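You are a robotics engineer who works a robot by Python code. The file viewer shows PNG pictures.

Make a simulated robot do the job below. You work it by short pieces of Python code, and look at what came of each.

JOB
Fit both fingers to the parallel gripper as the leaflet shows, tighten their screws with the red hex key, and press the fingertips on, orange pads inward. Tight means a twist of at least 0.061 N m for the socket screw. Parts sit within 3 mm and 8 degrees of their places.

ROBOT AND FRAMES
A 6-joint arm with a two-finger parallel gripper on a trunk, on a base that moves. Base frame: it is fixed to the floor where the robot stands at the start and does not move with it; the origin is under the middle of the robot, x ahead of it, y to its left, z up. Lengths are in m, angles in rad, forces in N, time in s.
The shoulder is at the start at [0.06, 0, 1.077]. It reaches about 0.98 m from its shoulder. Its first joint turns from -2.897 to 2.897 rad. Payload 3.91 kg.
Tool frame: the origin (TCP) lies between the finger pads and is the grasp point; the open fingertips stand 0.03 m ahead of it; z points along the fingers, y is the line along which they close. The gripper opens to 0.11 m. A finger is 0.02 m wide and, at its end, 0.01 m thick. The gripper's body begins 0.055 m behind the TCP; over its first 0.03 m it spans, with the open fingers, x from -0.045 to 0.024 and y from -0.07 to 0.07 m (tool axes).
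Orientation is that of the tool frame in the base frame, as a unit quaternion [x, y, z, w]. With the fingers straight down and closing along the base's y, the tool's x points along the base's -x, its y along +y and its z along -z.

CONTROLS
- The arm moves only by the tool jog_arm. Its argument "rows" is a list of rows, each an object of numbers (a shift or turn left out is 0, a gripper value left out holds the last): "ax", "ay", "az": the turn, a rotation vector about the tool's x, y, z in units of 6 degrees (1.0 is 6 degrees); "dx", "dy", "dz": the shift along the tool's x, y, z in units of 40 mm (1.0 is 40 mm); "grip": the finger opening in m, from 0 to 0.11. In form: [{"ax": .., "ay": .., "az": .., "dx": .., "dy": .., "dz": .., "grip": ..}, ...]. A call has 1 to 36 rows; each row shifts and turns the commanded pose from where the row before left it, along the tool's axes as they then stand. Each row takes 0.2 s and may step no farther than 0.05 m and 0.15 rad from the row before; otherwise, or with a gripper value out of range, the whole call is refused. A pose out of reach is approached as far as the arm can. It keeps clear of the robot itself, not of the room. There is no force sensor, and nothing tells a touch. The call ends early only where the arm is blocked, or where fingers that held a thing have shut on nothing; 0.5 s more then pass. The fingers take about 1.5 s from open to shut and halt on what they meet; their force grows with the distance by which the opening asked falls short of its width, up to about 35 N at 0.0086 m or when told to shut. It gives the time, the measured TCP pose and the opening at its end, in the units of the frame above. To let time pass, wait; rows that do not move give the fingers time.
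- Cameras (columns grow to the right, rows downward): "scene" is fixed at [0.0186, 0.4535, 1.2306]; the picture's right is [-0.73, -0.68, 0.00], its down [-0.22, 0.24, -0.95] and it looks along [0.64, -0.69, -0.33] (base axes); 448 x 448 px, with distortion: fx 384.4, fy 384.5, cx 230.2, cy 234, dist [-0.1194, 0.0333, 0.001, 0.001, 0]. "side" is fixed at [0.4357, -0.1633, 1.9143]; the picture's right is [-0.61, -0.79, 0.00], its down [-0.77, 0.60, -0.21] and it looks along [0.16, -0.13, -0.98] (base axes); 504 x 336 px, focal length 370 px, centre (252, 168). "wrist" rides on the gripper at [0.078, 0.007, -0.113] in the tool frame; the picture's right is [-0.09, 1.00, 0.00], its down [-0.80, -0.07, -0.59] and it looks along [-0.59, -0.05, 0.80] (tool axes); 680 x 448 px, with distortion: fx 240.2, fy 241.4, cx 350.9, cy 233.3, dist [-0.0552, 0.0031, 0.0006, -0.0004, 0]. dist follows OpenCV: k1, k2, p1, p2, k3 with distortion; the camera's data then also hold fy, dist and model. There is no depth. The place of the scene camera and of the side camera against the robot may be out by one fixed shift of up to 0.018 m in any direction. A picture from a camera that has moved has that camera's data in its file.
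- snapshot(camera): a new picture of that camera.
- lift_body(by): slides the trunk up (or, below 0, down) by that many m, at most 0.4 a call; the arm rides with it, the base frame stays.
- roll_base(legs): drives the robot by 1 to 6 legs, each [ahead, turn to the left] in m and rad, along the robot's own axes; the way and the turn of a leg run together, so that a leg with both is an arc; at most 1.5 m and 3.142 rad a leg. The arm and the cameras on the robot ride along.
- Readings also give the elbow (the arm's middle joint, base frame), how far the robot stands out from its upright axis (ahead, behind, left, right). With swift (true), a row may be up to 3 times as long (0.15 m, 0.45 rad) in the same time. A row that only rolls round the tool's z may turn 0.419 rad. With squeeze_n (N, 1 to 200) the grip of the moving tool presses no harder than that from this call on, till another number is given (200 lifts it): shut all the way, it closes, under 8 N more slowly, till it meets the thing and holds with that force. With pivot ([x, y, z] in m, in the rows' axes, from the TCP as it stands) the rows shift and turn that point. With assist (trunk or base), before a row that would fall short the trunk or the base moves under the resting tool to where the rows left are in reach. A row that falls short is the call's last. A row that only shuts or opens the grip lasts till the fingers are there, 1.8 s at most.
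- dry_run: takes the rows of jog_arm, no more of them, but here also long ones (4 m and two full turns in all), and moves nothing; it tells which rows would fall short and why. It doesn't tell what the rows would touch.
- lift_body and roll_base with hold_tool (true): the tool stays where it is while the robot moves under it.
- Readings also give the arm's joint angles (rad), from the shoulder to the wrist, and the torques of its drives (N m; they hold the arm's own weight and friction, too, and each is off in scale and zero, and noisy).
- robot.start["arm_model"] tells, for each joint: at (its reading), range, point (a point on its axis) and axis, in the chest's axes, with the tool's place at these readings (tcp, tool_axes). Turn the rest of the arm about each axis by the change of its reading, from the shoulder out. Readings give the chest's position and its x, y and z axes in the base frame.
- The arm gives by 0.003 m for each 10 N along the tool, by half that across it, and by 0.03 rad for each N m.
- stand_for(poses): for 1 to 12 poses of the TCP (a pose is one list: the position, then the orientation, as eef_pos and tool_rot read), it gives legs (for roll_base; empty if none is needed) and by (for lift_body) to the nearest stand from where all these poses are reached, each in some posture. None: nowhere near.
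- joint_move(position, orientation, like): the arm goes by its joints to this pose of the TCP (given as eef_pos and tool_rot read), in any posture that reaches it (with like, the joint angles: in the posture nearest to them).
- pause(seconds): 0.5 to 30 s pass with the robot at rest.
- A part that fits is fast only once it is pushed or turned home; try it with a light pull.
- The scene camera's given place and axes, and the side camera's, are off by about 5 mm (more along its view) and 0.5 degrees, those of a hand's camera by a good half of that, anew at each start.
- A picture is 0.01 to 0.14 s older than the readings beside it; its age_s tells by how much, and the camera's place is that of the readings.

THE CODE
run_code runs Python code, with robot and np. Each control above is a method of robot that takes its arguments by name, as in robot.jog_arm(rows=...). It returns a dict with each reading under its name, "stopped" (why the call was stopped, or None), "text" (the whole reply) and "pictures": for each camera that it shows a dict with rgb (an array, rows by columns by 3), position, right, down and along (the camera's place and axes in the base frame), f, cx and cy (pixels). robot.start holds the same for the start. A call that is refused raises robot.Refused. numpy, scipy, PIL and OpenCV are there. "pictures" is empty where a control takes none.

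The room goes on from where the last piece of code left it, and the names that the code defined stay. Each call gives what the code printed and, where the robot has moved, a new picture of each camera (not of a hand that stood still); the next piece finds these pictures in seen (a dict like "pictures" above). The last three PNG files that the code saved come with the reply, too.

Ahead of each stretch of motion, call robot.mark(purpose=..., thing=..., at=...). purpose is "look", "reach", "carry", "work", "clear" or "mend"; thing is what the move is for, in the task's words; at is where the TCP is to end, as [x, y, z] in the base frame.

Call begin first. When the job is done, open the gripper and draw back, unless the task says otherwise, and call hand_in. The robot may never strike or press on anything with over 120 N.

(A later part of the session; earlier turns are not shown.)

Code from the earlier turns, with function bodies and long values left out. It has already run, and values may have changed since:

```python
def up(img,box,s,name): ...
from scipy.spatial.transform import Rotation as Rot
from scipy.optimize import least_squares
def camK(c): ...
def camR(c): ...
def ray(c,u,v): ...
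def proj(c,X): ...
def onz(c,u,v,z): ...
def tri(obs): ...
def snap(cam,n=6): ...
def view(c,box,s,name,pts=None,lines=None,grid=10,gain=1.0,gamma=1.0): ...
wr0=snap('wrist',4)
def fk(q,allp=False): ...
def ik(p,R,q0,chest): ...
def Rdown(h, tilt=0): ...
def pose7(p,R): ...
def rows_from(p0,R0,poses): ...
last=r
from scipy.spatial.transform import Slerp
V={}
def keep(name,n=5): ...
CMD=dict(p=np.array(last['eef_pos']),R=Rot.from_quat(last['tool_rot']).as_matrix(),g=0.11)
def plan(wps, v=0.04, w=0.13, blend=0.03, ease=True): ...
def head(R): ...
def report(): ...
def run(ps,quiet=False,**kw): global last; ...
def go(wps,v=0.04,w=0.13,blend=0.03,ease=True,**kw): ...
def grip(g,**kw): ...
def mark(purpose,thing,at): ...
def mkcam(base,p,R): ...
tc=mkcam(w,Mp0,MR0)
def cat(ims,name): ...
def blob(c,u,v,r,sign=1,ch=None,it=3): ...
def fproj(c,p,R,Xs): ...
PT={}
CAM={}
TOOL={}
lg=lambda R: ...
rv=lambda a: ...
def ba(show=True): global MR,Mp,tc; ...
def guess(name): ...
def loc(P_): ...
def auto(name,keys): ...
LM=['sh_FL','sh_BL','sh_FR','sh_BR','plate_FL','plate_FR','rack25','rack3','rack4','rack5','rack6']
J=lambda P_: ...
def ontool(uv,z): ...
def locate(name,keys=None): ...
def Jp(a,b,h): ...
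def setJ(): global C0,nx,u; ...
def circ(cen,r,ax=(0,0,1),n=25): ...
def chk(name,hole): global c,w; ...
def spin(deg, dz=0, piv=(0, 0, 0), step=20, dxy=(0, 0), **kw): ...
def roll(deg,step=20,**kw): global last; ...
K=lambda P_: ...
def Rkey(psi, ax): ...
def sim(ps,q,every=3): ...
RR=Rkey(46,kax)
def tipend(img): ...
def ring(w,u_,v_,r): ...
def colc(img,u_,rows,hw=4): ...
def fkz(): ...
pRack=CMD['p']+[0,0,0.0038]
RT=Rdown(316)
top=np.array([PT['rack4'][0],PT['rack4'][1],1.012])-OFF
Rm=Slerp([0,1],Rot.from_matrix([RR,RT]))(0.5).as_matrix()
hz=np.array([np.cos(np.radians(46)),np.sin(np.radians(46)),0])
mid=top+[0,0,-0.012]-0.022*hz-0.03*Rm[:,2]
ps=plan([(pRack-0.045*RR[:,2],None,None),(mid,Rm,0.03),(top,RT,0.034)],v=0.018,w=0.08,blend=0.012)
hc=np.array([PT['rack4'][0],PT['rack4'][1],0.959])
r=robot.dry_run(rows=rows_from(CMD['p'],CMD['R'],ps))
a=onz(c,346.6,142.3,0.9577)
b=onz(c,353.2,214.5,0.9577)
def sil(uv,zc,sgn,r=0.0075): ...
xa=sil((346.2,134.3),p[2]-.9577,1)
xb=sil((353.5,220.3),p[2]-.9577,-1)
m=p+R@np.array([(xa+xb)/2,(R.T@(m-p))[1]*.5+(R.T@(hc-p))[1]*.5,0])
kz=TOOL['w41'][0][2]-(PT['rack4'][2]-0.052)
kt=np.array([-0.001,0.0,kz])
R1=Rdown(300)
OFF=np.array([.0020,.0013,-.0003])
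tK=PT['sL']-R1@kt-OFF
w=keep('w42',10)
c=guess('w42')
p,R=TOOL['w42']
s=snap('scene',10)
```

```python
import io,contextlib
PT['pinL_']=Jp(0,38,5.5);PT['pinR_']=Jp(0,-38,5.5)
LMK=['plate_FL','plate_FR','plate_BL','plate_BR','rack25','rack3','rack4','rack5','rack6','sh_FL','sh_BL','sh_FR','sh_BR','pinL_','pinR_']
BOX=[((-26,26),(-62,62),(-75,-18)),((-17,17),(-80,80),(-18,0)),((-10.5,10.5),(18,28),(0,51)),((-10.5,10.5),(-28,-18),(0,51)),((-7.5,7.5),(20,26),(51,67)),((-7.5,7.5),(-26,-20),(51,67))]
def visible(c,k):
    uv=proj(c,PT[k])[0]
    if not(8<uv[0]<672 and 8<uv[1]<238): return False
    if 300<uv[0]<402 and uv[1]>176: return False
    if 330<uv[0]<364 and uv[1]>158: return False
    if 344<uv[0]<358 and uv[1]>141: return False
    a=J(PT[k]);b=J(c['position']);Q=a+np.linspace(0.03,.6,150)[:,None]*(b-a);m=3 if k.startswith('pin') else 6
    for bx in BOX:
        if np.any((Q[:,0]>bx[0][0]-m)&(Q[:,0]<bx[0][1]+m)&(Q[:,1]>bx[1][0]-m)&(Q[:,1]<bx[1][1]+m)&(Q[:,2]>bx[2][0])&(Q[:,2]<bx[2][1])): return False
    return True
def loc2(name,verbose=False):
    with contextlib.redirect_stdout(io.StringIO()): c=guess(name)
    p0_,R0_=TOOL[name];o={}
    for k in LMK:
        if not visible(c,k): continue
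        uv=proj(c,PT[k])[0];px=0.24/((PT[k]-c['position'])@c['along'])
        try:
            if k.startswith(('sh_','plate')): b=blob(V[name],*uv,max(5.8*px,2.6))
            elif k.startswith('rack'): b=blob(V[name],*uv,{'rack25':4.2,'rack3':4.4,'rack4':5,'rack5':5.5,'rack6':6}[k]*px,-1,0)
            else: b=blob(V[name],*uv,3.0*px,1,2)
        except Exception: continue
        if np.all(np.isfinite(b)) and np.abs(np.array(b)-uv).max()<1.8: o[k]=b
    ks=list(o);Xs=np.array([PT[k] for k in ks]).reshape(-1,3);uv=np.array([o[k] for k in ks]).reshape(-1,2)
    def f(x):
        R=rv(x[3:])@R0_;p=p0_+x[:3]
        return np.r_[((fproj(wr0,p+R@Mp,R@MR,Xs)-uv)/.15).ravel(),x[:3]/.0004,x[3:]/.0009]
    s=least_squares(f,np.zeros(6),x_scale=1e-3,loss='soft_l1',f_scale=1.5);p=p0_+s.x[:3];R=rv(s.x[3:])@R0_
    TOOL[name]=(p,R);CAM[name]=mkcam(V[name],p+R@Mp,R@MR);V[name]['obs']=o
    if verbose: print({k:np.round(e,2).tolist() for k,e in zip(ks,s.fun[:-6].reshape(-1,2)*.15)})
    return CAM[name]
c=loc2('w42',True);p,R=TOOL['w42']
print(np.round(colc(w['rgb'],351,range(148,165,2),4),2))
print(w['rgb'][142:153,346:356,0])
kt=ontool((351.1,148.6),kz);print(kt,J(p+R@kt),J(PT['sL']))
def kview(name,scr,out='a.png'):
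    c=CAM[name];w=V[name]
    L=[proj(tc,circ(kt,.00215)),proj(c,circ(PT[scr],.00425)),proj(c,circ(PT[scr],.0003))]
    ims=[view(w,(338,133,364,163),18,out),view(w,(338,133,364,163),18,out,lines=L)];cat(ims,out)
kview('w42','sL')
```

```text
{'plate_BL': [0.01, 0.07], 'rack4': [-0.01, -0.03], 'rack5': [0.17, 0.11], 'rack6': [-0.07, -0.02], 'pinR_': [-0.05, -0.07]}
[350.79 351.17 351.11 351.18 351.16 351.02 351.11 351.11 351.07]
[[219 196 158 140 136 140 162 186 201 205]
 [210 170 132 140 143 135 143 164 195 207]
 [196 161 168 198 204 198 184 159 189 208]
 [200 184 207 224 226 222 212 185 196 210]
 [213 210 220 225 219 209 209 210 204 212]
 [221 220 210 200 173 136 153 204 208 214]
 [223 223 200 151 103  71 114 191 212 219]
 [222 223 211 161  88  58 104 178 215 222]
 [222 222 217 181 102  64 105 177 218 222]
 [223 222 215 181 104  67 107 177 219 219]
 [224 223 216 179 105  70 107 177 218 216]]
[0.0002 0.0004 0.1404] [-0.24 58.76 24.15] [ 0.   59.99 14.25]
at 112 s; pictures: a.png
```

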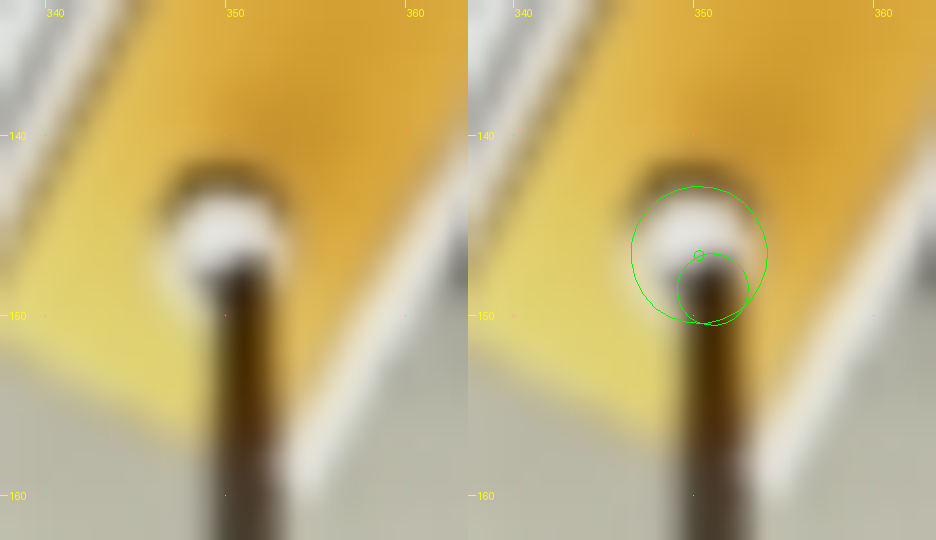

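```python
N=[43]
def kchk(scr,show=True,out='a.png'):
    global w,c
    name=f'w{N[0]}';N[0]+=1;w=keep(name,6);c=loc2(name);p,R=TOOL[name];t=p+R@kt
    e=t-PT[scr]
    print(name,'head',round(head(R),1),'tip-screw xy',np.round(e[:2]*1e3,2),'tip Jz',J(t)[2],'vs cmd',np.round((t-CMD['p']-CMD['R']@kt)*1e3,1),'n',len(w['obs']),'shaft u',np.round(colc(w['rgb'],351,[152,154,160],4),2),'open',last['opening'],'J7',last['joint angles'][6],'tq',last['joint torques'])
    if show: kview(name,scr,out)
    return e
e=TOOL['w42'][0]+TOOL['w42'][1]@kt-PT['sL']
p=CMD['p']-[e[0],e[1],0]
go([(p+[0,0,-0.003],None,None),(p+[0,0,-0.0082],None,None)],v=0.003,quiet=True)
e=kchk('sL')
```

```text
w43 head -59.8 tip-screw xy [-0.08  0.89] tip Jz 16.26 vs cmd [ 1.3  2.2 -0.1] n 5 shaft u [351.11 351.1  351.17] open 0.0112 J7 -2.786 tq [-0.05, -16.81, 0.17, -8.3, 0.05, -0.15, 0.06]
at 113 s; pictures: scene, wrist, side, a.png
```

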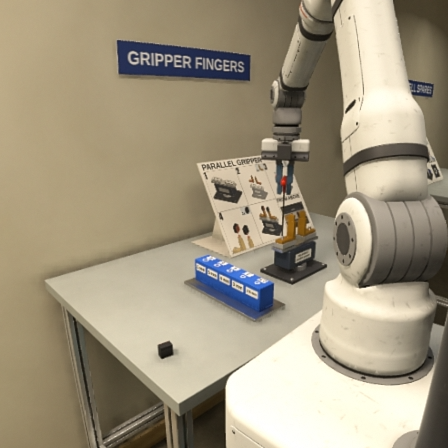

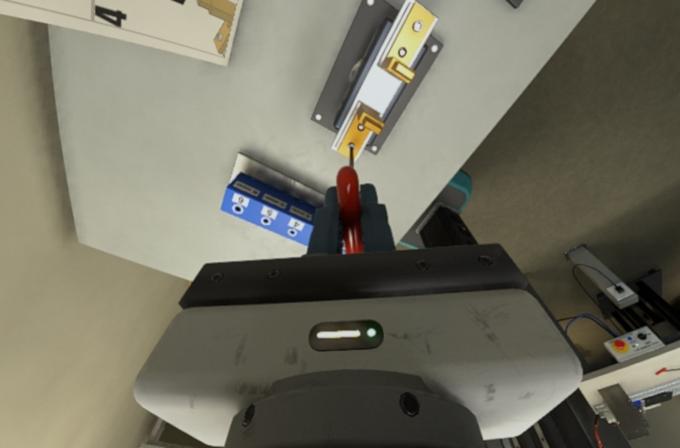

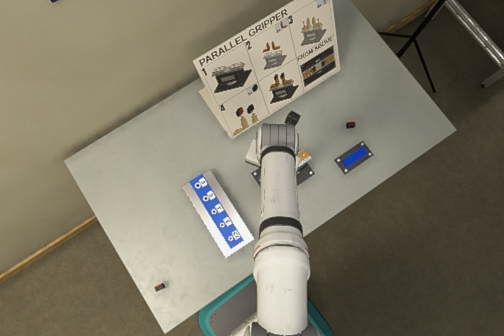

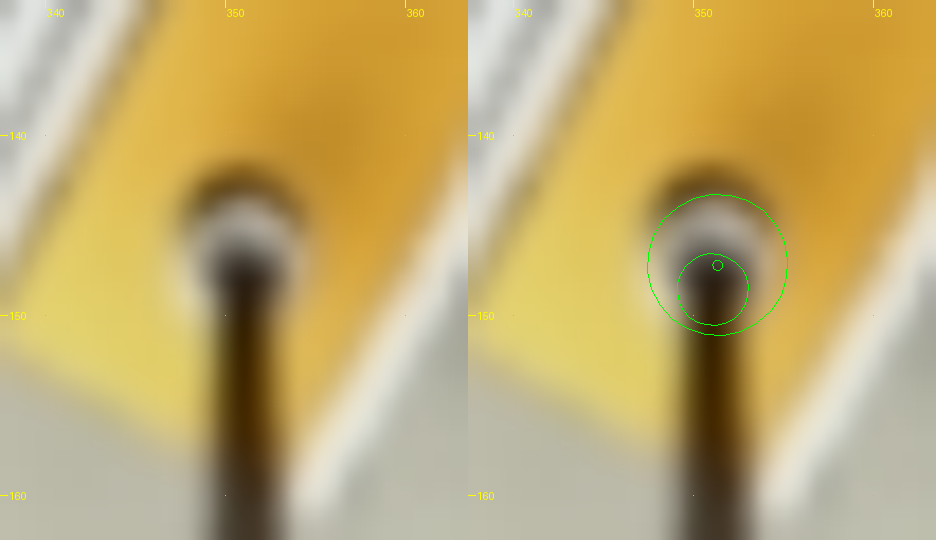

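```python
mark('work','socket screw',PT['sL']+[0,0,kz-0.003])
p=CMD['p']+[0.0003,-0.0006,0]
go([(p+[0,0,-0.0008],None,None),(p+[0,0,-0.0037],None,None)],v=0.0015,quiet=True)
e=kchk('sL')
```

```text
w44 head -59.9 tip-screw xy [ 0.2  -0.16] tip Jz 12.68 vs cmd [1.3 1.7 0. ] n 5 shaft u [351.06 351.04 351.19] open 0.0112 J7 -2.787 tq [0.44, -16.48, 0.04, -7.75, 0.04, -0.14, -0.01]
at 114 s; pictures: scene, wrist, side, a.png
```

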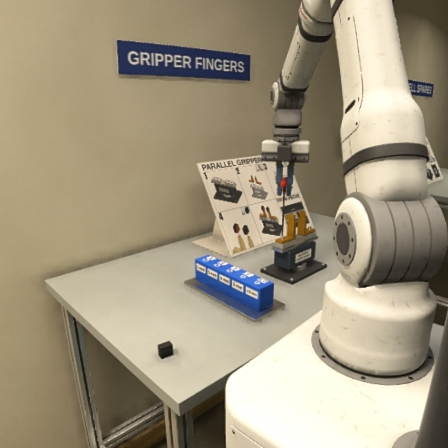

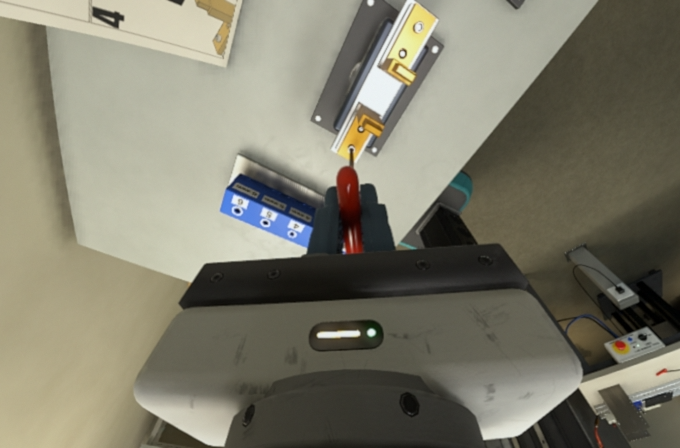

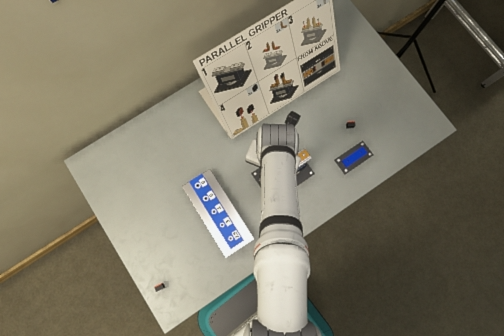

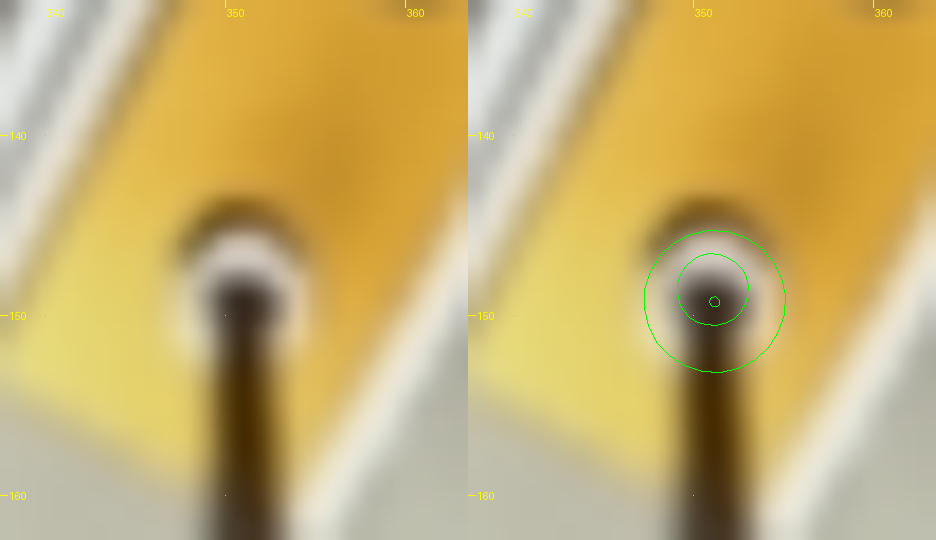

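```python
go([(CMD['p']+[0,0,-0.0025],None,None)],v=0.0015,quiet=True)
e=kchk('sL')
```

```text
w45 head -59.9 tip-screw xy [ 0.22 -0.14] tip Jz 12.61 vs cmd [1.3 1.7 2.5] n 5 shaft u [351.11 351.06 351.22] open 0.0112 J7 -2.787 tq [0.21, -12.54, 0.4, -5.49, -0.04, -0.28, 0.06]
at 115 s; pictures: scene, wrist, side, a.png
```

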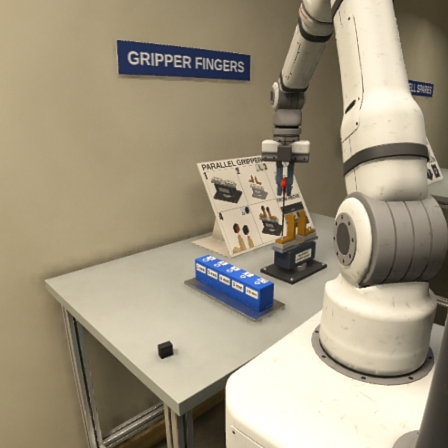

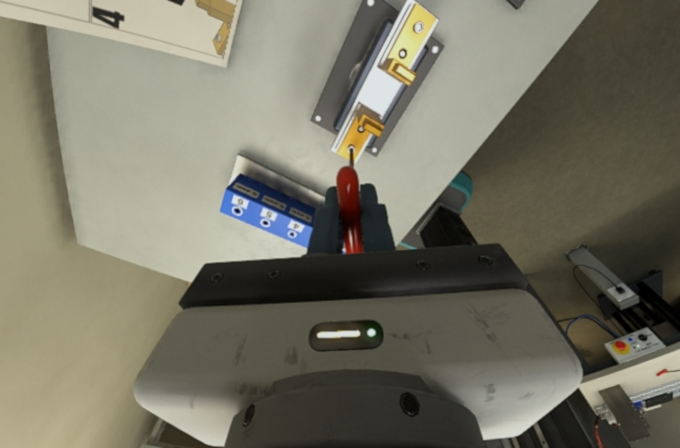

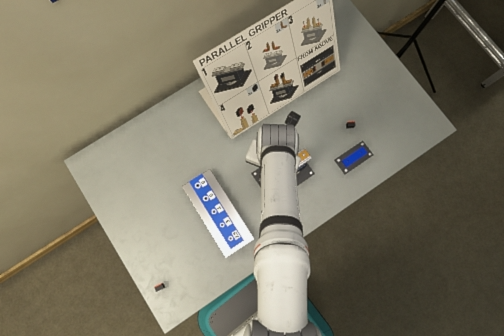

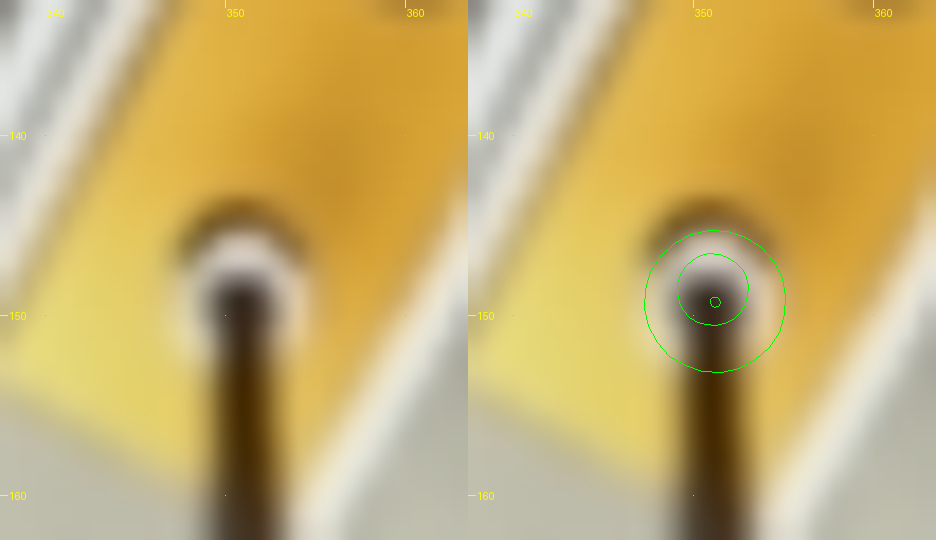

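```python
def roll(deg,step=20,quiet=True,**kw):
    global last
    n=int(np.ceil(abs(deg)/step))+1;st=np.ones(n)
    if n>2: st[0]=st[-1]=.5
    st=st/st.sum()*deg/6
    last=robot.jog_arm(rows=[dict(az=float(a)) for a in st],**kw)
    CMD['R']=CMD['R']@rv([0,0,np.radians(deg)])
    if not quiet or last['stopped']: report()
roll(66,10)
e=kchk('sL')
```

```text
w46 head -125.7 tip-screw xy [ 0.16 -0.08] tip Jz 12.88 vs cmd [1.4 1.4 2.7] n 5 shaft u [350.97 351.1  351.27] open 0.0112 J7 -1.644 tq [0.29, -12.99, 0.22, -6.25, 0.01, -0.22, 0.07]
at 117 s; pictures: scene, wrist, side, a.png
```

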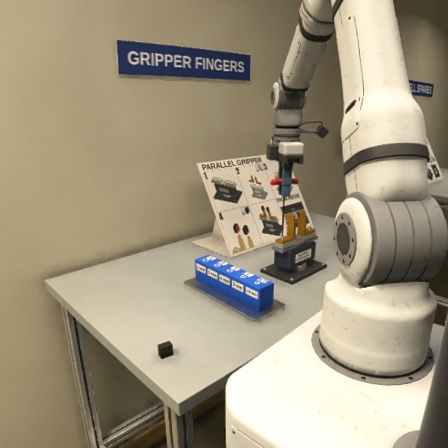

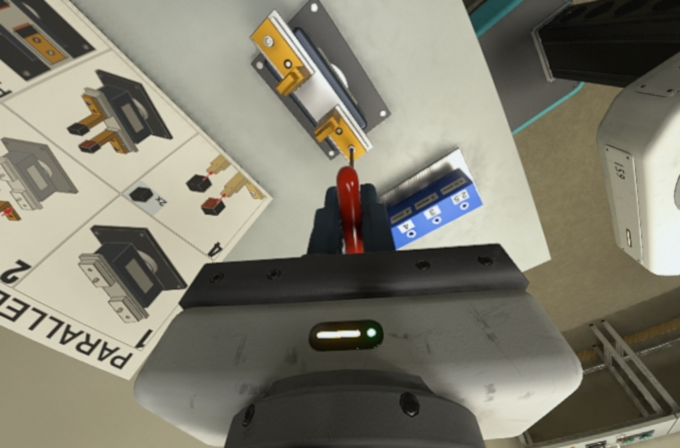

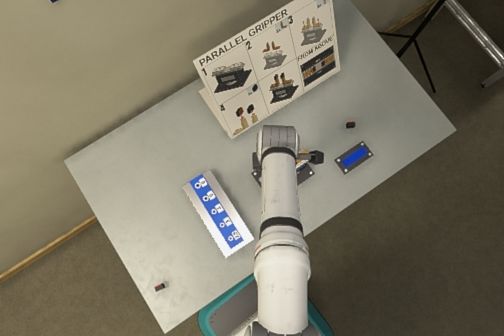

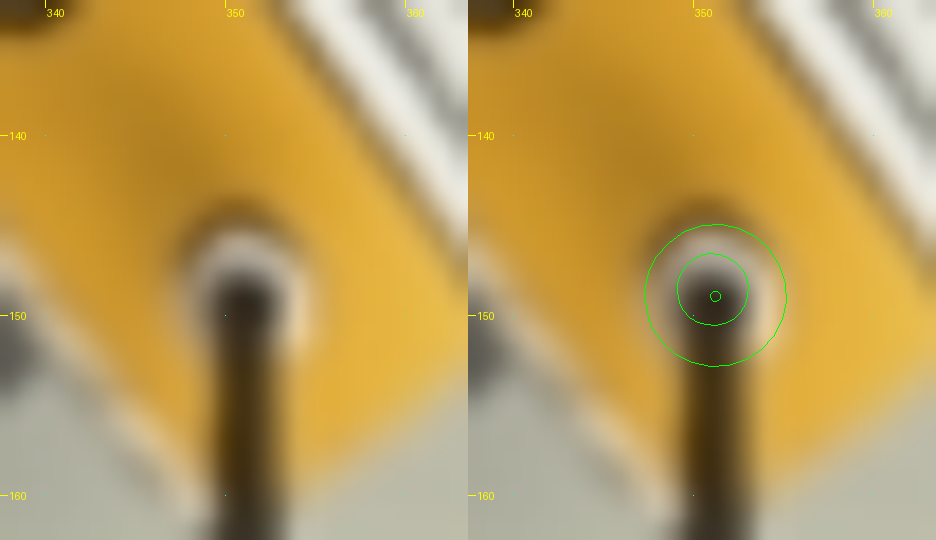

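```python
roll(254,20)
e=kchk('sL')
for k in('w44','w45','w46','w47'):
    v=V[k];print(k,v['rd']['eef_pos'][2],v['position'][2],fk(v['rd']['joint angles'])[0][2],v['rd']['joint angles'])
```

```text
w47 head -19.6 tip-screw xy [ 0.17 -0.78] tip Jz 12.16 vs cmd [1.  1.2 2. ] n 12 shaft u [350.67 350.61 350.41] open 0.0112 J7 2.794 tq [-0.07, -14.44, -0.06, -6.98, -0.05, -0.25, 0.01]
w44 1.0488 1.1619 -0.027152254834404796 [0.693, 0.332, 0.0, 1.871, 0.0, 0.944, -2.787]
w45 1.0487 1.1618 -0.02699980648318312 [0.691, 0.333, 0.0, 1.869, 0.0, 0.942, -2.787]
w46 1.0502 1.162 -0.026810425924435596 [0.693, 0.328, 0.0, 1.876, 0.003, 0.932, -1.644]
w47 1.0479 1.1618 -0.027795468224780434 [0.693, 0.332, 0.0, 1.873, -0.002, 0.939, 2.794]
at 120 s; pictures: scene, wrist, side, a.png
```

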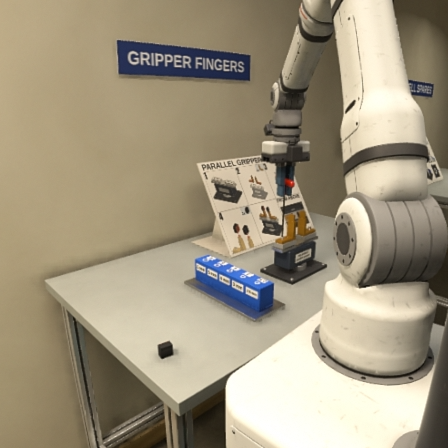

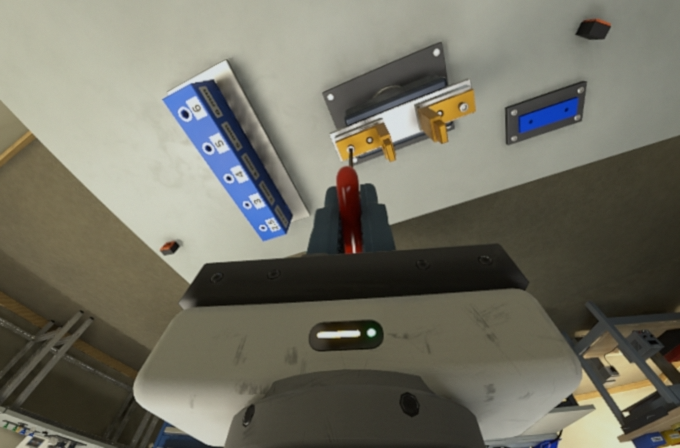

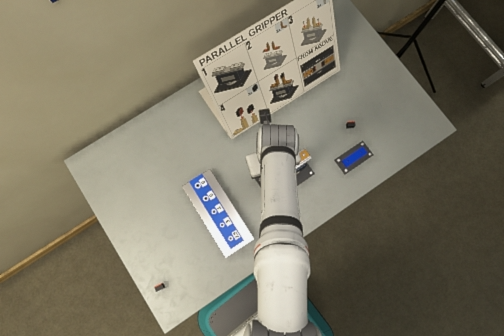

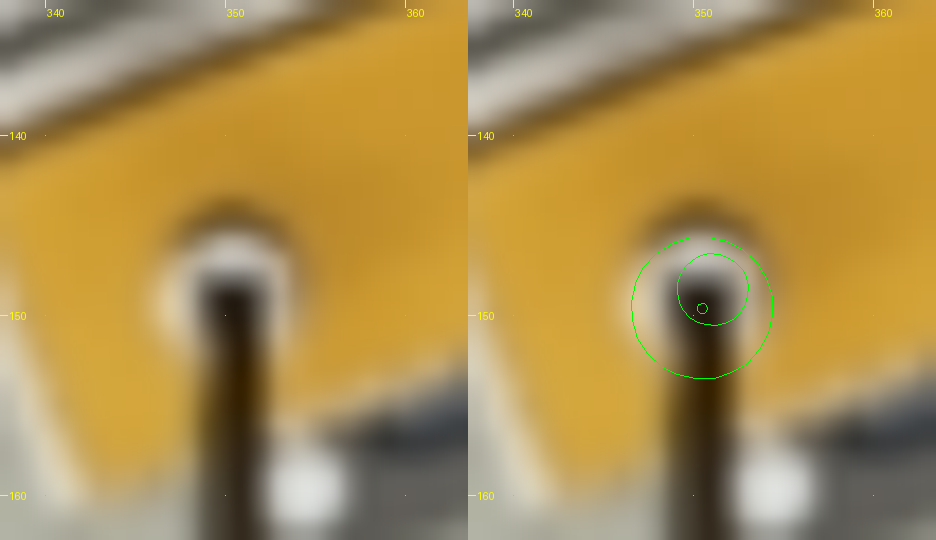

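```python
def rewind(scr,deg=-302,up=0.0065):
    go([(CMD['p']+[0,0,up],None,None)],v=0.004,quiet=True)
    roll(deg,23)
    return kchk(scr)
e=rewind('sL')
print(w['rgb'][142:153,346:356,0])
```

```text
w48 head -78.1 tip-screw xy [ 0.57 -0.41] tip Jz 15.8 vs cmd [ 1.8  1.4 -0.9] n 5 shaft u [350.53 350.61 350.53] open 0.0112 J7 -2.466 tq [0.37, -16.16, -0.17, -8.57, 0.08, -0.12, 0.04]
[[222 221 219 214 210 206 204 204 207 211]
 [222 222 215 203 195 188 186 195 205 213]
 [222 219 198 160 141 139 137 155 190 212]
 [222 211 175 134 137 150 145 136 161 205]
 [219 200 161 149 169 189 194 180 164 199]
 [219 200 168 148 130 156 190 208 197 200]
 [220 208 174 126  77  96 155 207 217 206]
 [221 214 184 123  62  50 109 185 218 214]
 [222 216 189 125  64  38  92 174 215 215]
 [221 217 188 119  61  41 102 188 217 218]
 [222 219 194 127  67  43 108 197 220 220]]
at 125 s; pictures: scene, wrist, side, a.png
```

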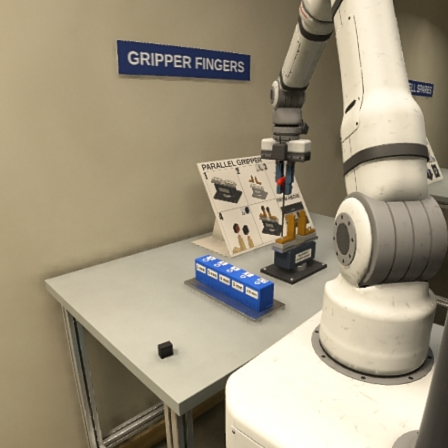

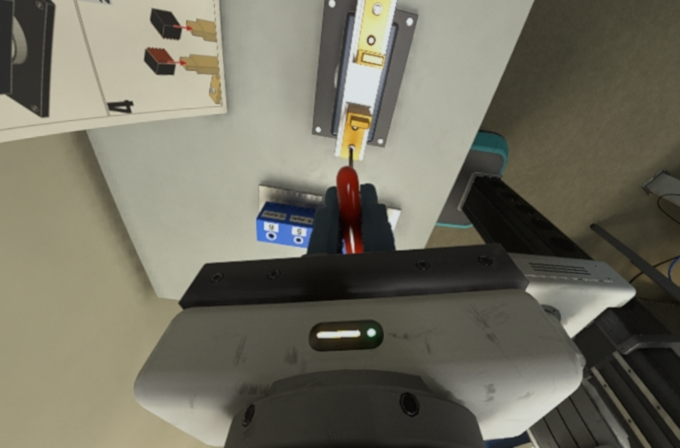

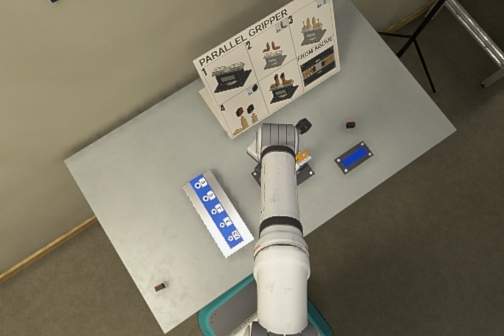

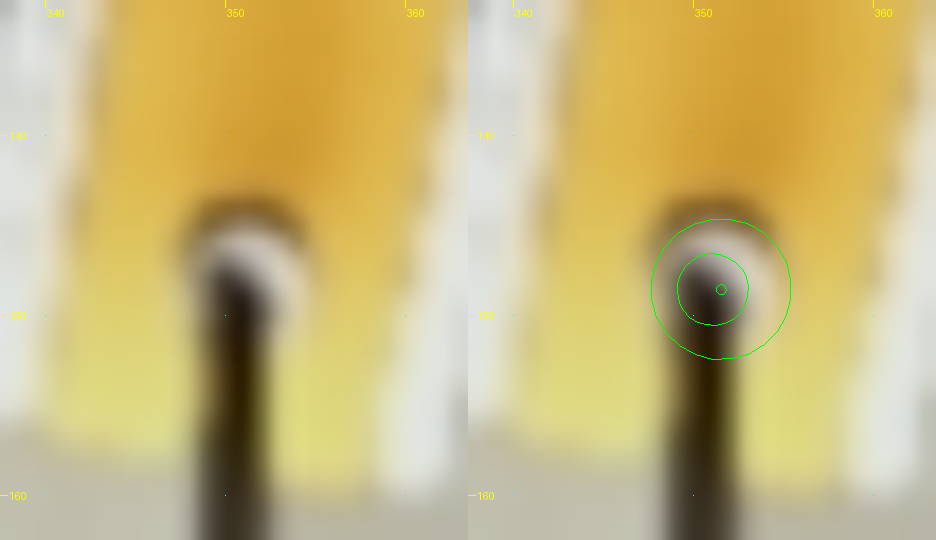

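```python
kt=ontool((350.55,148.6),kz);print(kt)
p=CMD['p']+[-0.0007,0.0003,0]
go([(p+[0,0,-0.0003],None,None),(p+[0,0,-0.0065],None,None)],v=0.0018,blend=0,quiet=True)
e=kchk('sL')
```

```text
[ 0.0002 -0.0002  0.1404]
w49 head -78.2 tip-screw xy [ 0.18 -0.11] tip Jz 11.97 vs cmd [1.5 1.3 1.8] n 5 shaft u [350.4  350.39 350.48] open 0.0112 J7 -2.466 tq [-0.02, -13.33, -0.16, -6.97, -0.03, -0.03, 0.13]
at 126 s; pictures: scene, wrist, side, a.png
```

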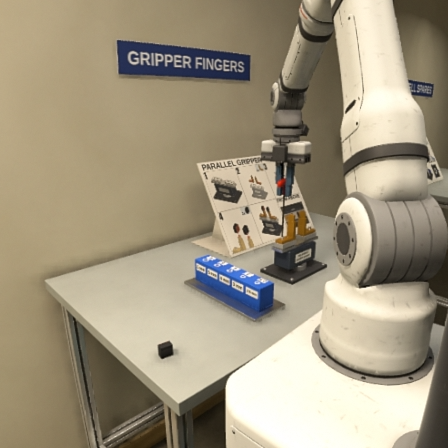

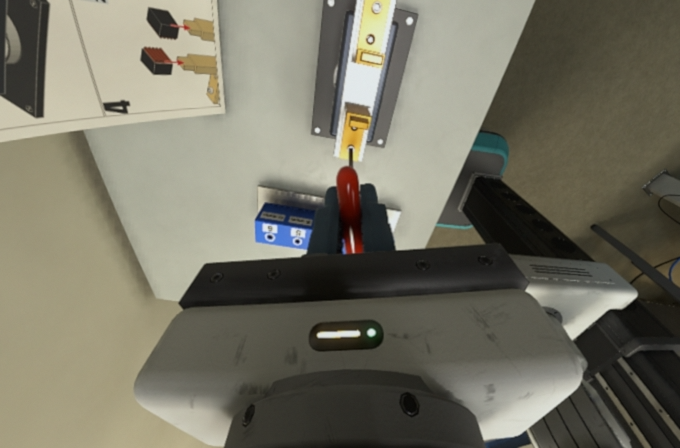

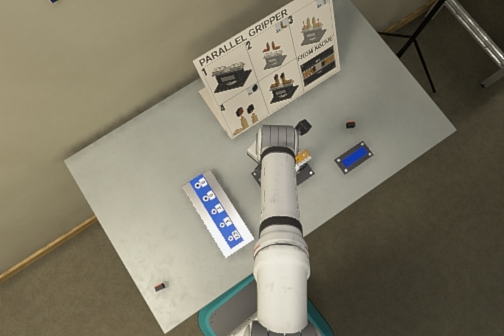

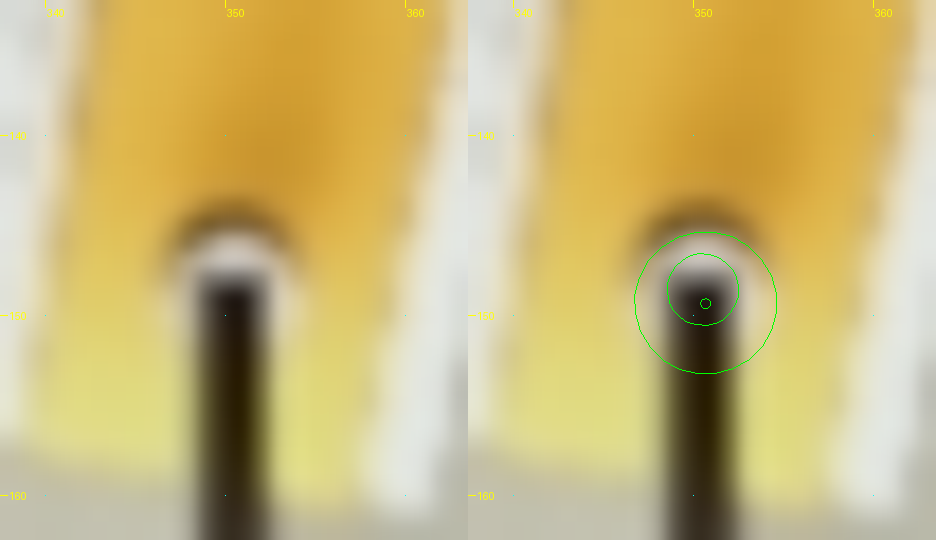

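```python
def handle(w):
    # the handle's column near its free end, to see it turn in the grip
    img=w['rgb'].astype(float)[174:182,320:375];m=np.clip((img[...,0]-1.6*img[...,1])/20,0,1);return round(float((m*np.arange(320,375)).sum()/m.sum()),2)
print([handle(V[f'w{i}']) for i in range(42,50)])
roll(151,20,squeeze_n=12);e=kchk('sL');print(handle(w))
if last['opening']<0.0122 and last['joint torques'][6]<0.17:
    roll(151,20);e=kchk('sL');print(handle(w))
```

```text
[346.81, 346.83, 346.79, 346.79, 347.1, 346.63, 346.85, 346.87]
w50 head 131.0 tip-screw xy [-0.01  0.3 ] tip Jz 11.46 vs cmd [1.9 1.5 1.3] n 9 shaft u [350.74 350.69 350.73] open 0.0115 J7 0.166 tq [0.23, -14.43, -0.04, -6.02, 0.11, 0.06, 0.03]
346.09
w51 head -20.5 tip-screw xy [ 0.49 -0.33] tip Jz 11.48 vs cmd [1.8 0.8 1.3] n 12 shaft u [350.67 350.63 350.45] open 0.0115 J7 2.805 tq [0.07, -14.87, -0.01, -7.53, -0.05, 0.0, 0.05]
346.61
at 131 s; pictures: scene, wrist, side, a.png
```

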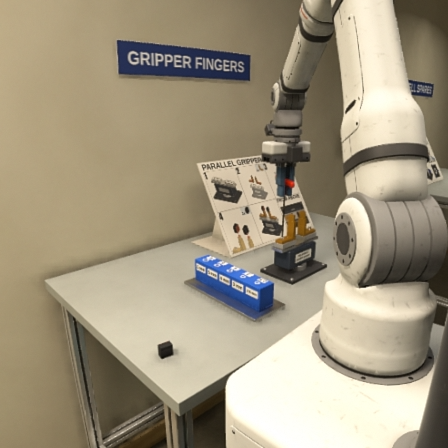

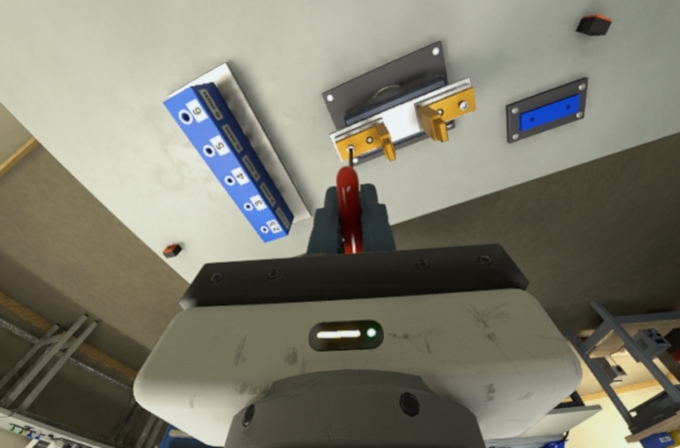

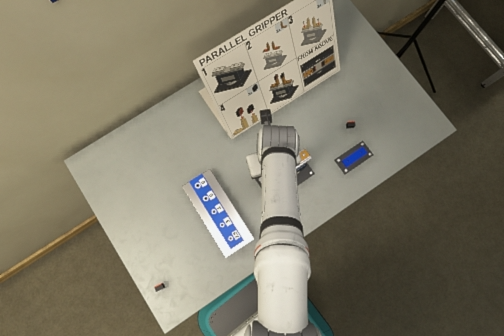

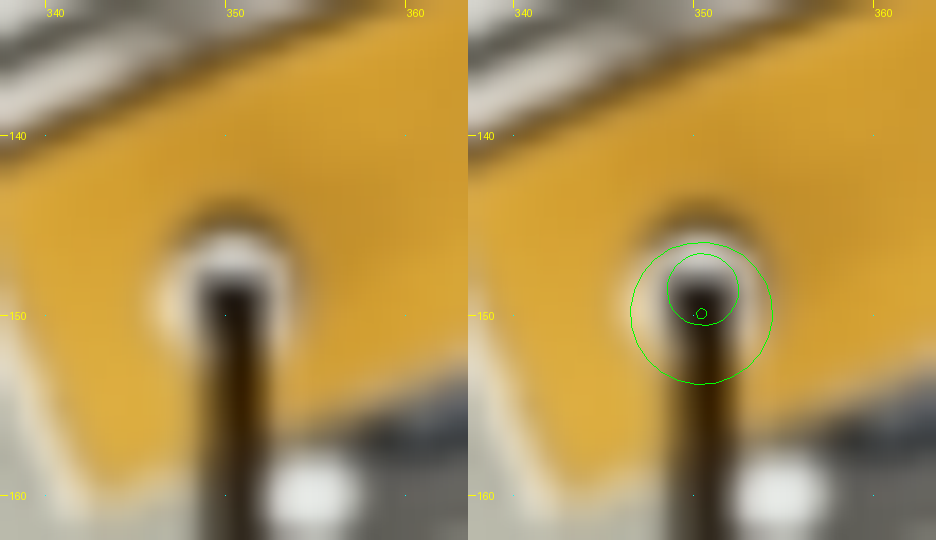

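```python
BIAS={'sL':np.array([0.00018,-0.00012,0]),'sR':np.array([0.00018,-0.00012,0])}
def tipnow():
    p,R=TOOL[f'w{N[0]-1}'];return p+R@kt
def reseat(scr,zexp,press=0.0027):
    global kt
    kt=ontool((float(np.median(colc(w['rgb'],351,[152,153,154,155,156],4))),KV),kz)
    e=tipnow()-PT[scr]-BIAS[scr];dz=(zexp-J(tipnow())[2])*1e-3-press
    print('  correct',np.round(-e[:2]*1e3,2),'down',round(dz*1e3,1));assert np.abs(e[:2]).max()<0.002
    p=CMD['p']-0.8*np.array([e[0],e[1],0])
    go([(p+[0,0,-0.0003],None,None),(p+[0,0,dz],None,None)],v=0.0018,blend=0,quiet=True)
    kchk(scr,out='b.png');return J(tipnow())[2]
KV=148.6
e=rewind('sL',up=0.006)
z=reseat('sL',11.35)
```

```text
w52 head -78.1 tip-screw xy [0.29 0.8 ] tip Jz 14.91 vs cmd [ 1.6  2.2 -1.2] n 5 shaft u [350.54 350.57 350.49] open 0.0115 J7 -2.475 tq [0.64, -16.89, -0.16, -8.51, 0.09, -0.01, 0.12]
  correct [-0.11 -0.92] down -6.3
w53 head -78.3 tip-screw xy [ 0.37 -0.26] tip Jz 11.26 vs cmd [1.8 1.9 1.4] n 5 shaft u [350.7  350.6  350.47] open 0.0115 J7 -2.475 tq [-0.06, -14.9, 0.11, -7.96, -0.04, -0.07, 0.07]
at 136 s; pictures: scene, wrist, side, a.png, b.png
```

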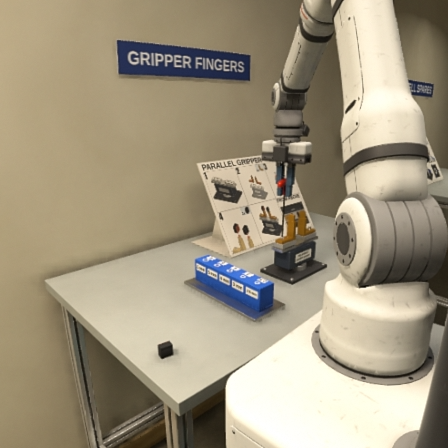

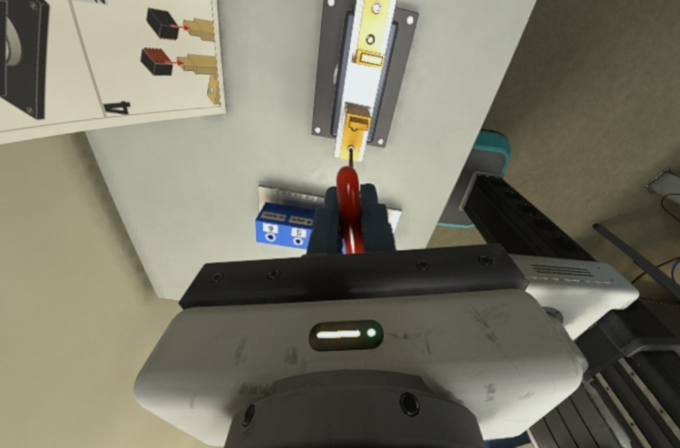

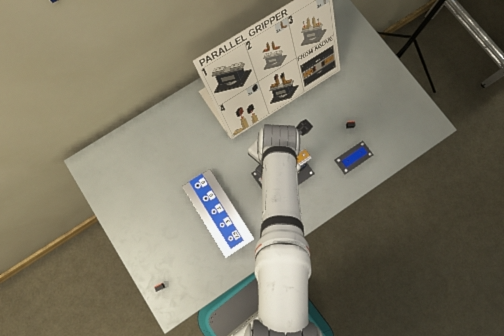

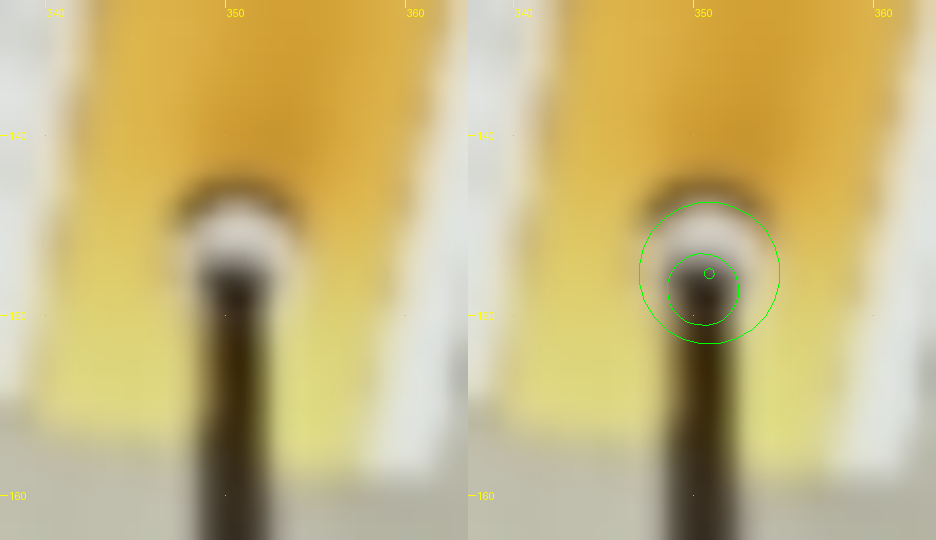

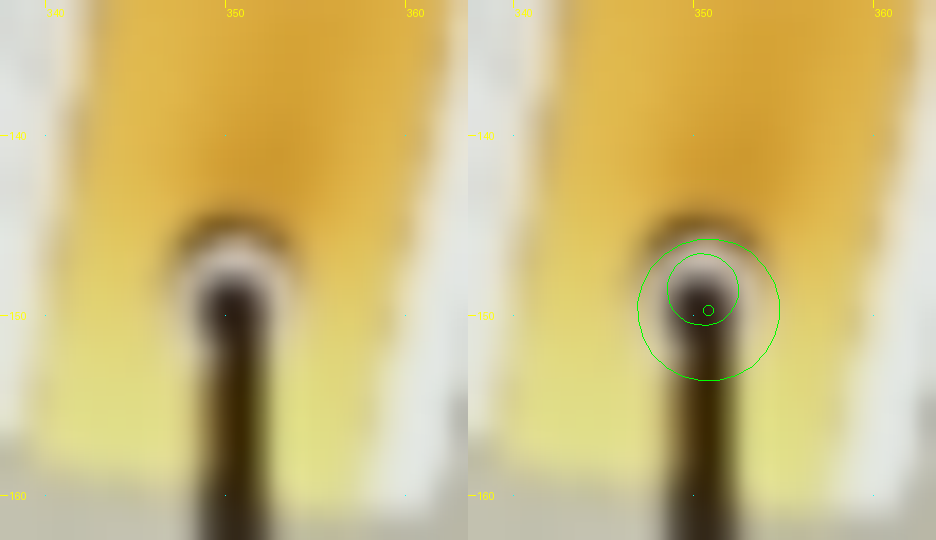

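```python
TURN={'sL':620,'sR':0}
def loaded(): return last['opening']>0.0119 or last['joint torques'][6]>0.17
def stroke(scr,chunks,step=17):
    for d_ in chunks:
        roll(d_,step);TURN[scr]+=d_
        print('  turned',TURN[scr],'open',last['opening'],'tq7',last['joint torques'][6],'J7',last['joint angles'][6],'t',last['time'])
        if loaded() or last['stopped']: break
    kchk(scr);print('handle',handle(w));return loaded()
stroke('sL',[142,60,50,50])
```

```text
turned 762 open 0.0115 tq7 0.02 J7 0.012 t 138.5
  turned 822 open 0.0115 tq7 -0.01 J7 1.052 t 139.8
  turned 872 open 0.0115 tq7 0.0 J7 1.922 t 140.9
  turned 922 open 0.0115 tq7 0.09 J7 2.8 t 142.0
w54 head -20.5 tip-screw xy [ 0.33 -0.29] tip Jz 10.65 vs cmd [1.7 1.6 0.8] n 12 shaft u [350.41 350.4  350.51] open 0.0115 J7 2.8 tq [0.23, -15.19, -0.03, -7.13, 0.05, -0.17, 0.09]
handle 346.62
at 142 s; pictures: scene, wrist, side, a.png
```

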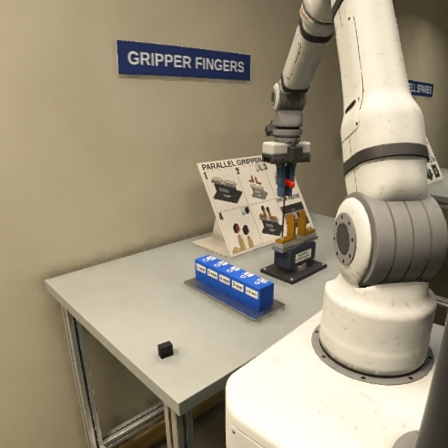

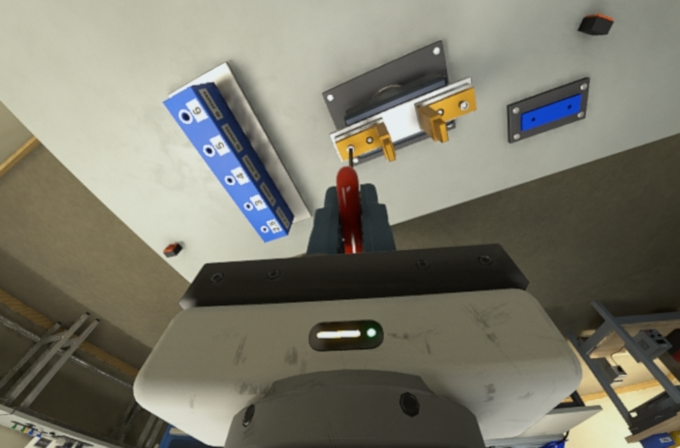

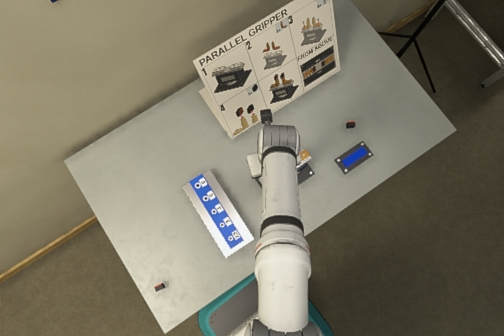

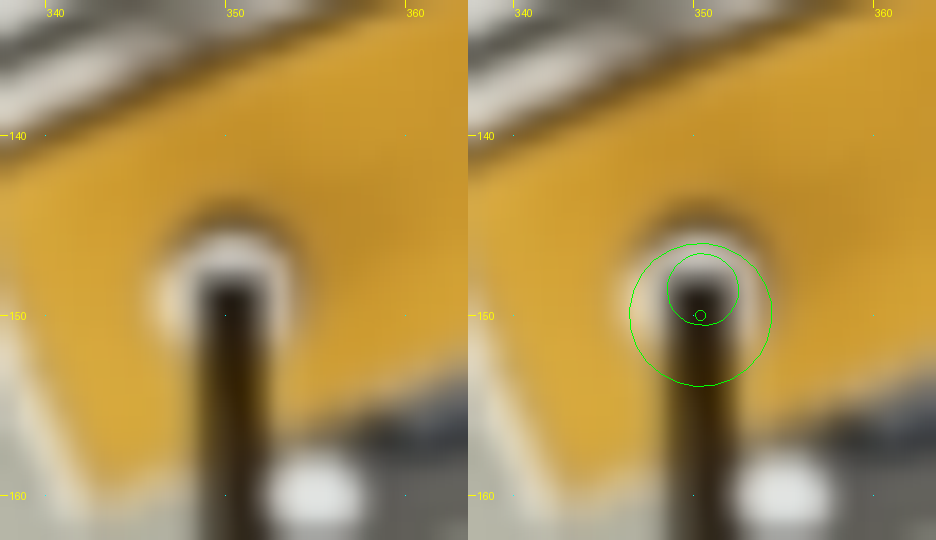

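```python
e=rewind('sL',up=0.0055)
z=reseat('sL',10.55,0.003)
if z<11.2: stroke('sL',[52,50,50,50,50,50])
```

```text
w55 head -78.2 tip-screw xy [ 0.38 -1.15] tip Jz 15.43 vs cmd [1.8 1.  0. ] n 5 shaft u [350.39 350.38 350.42] open 0.0115 J7 -2.47 tq [0.42, -16.91, 0.08, -8.01, 0.08, -0.09, 0.09]
  correct [-0.39  1.01] down -7.9
w56 head -78.2 tip-screw xy [ 0.54 -0.37] tip Jz 10.48 vs cmd [2.1 1.  3. ] n 5 shaft u [350.71 350.61 350.64] open 0.0115 J7 -2.47 tq [0.49, -12.57, 0.11, -6.38, -0.02, -0.12, 0.06]
  turned 974 open 0.0115 tq7 0.06 J7 -1.564 t 149.3
  turned 1024 open 0.0115 tq7 0.04 J7 -0.691 t 150.5
  turned 1074 open 0.0115 tq7 0.09 J7 0.183 t 151.7
  turned 1124 open 0.0115 tq7 0.02 J7 1.058 t 152.9
  turned 1174 open 0.0115 tq7 -0.04 J7 1.927 t 154.0
  turned 1224 open 0.0115 tq7 0.06 J7 2.794 t 155.1
w57 head -20.1 tip-screw xy [ 0.23 -0.24] tip Jz 9.54 vs cmd [1.8 0.6 2. ] n 12 shaft u [350.4  350.43 350.39] open 0.0115 J7 2.794 tq [0.26, -14.44, 0.02, -6.68, -0.12, -0.03, 0.06]
handle 346.65
at 155 s; pictures: scene, wrist, side, b.png, a.png
```

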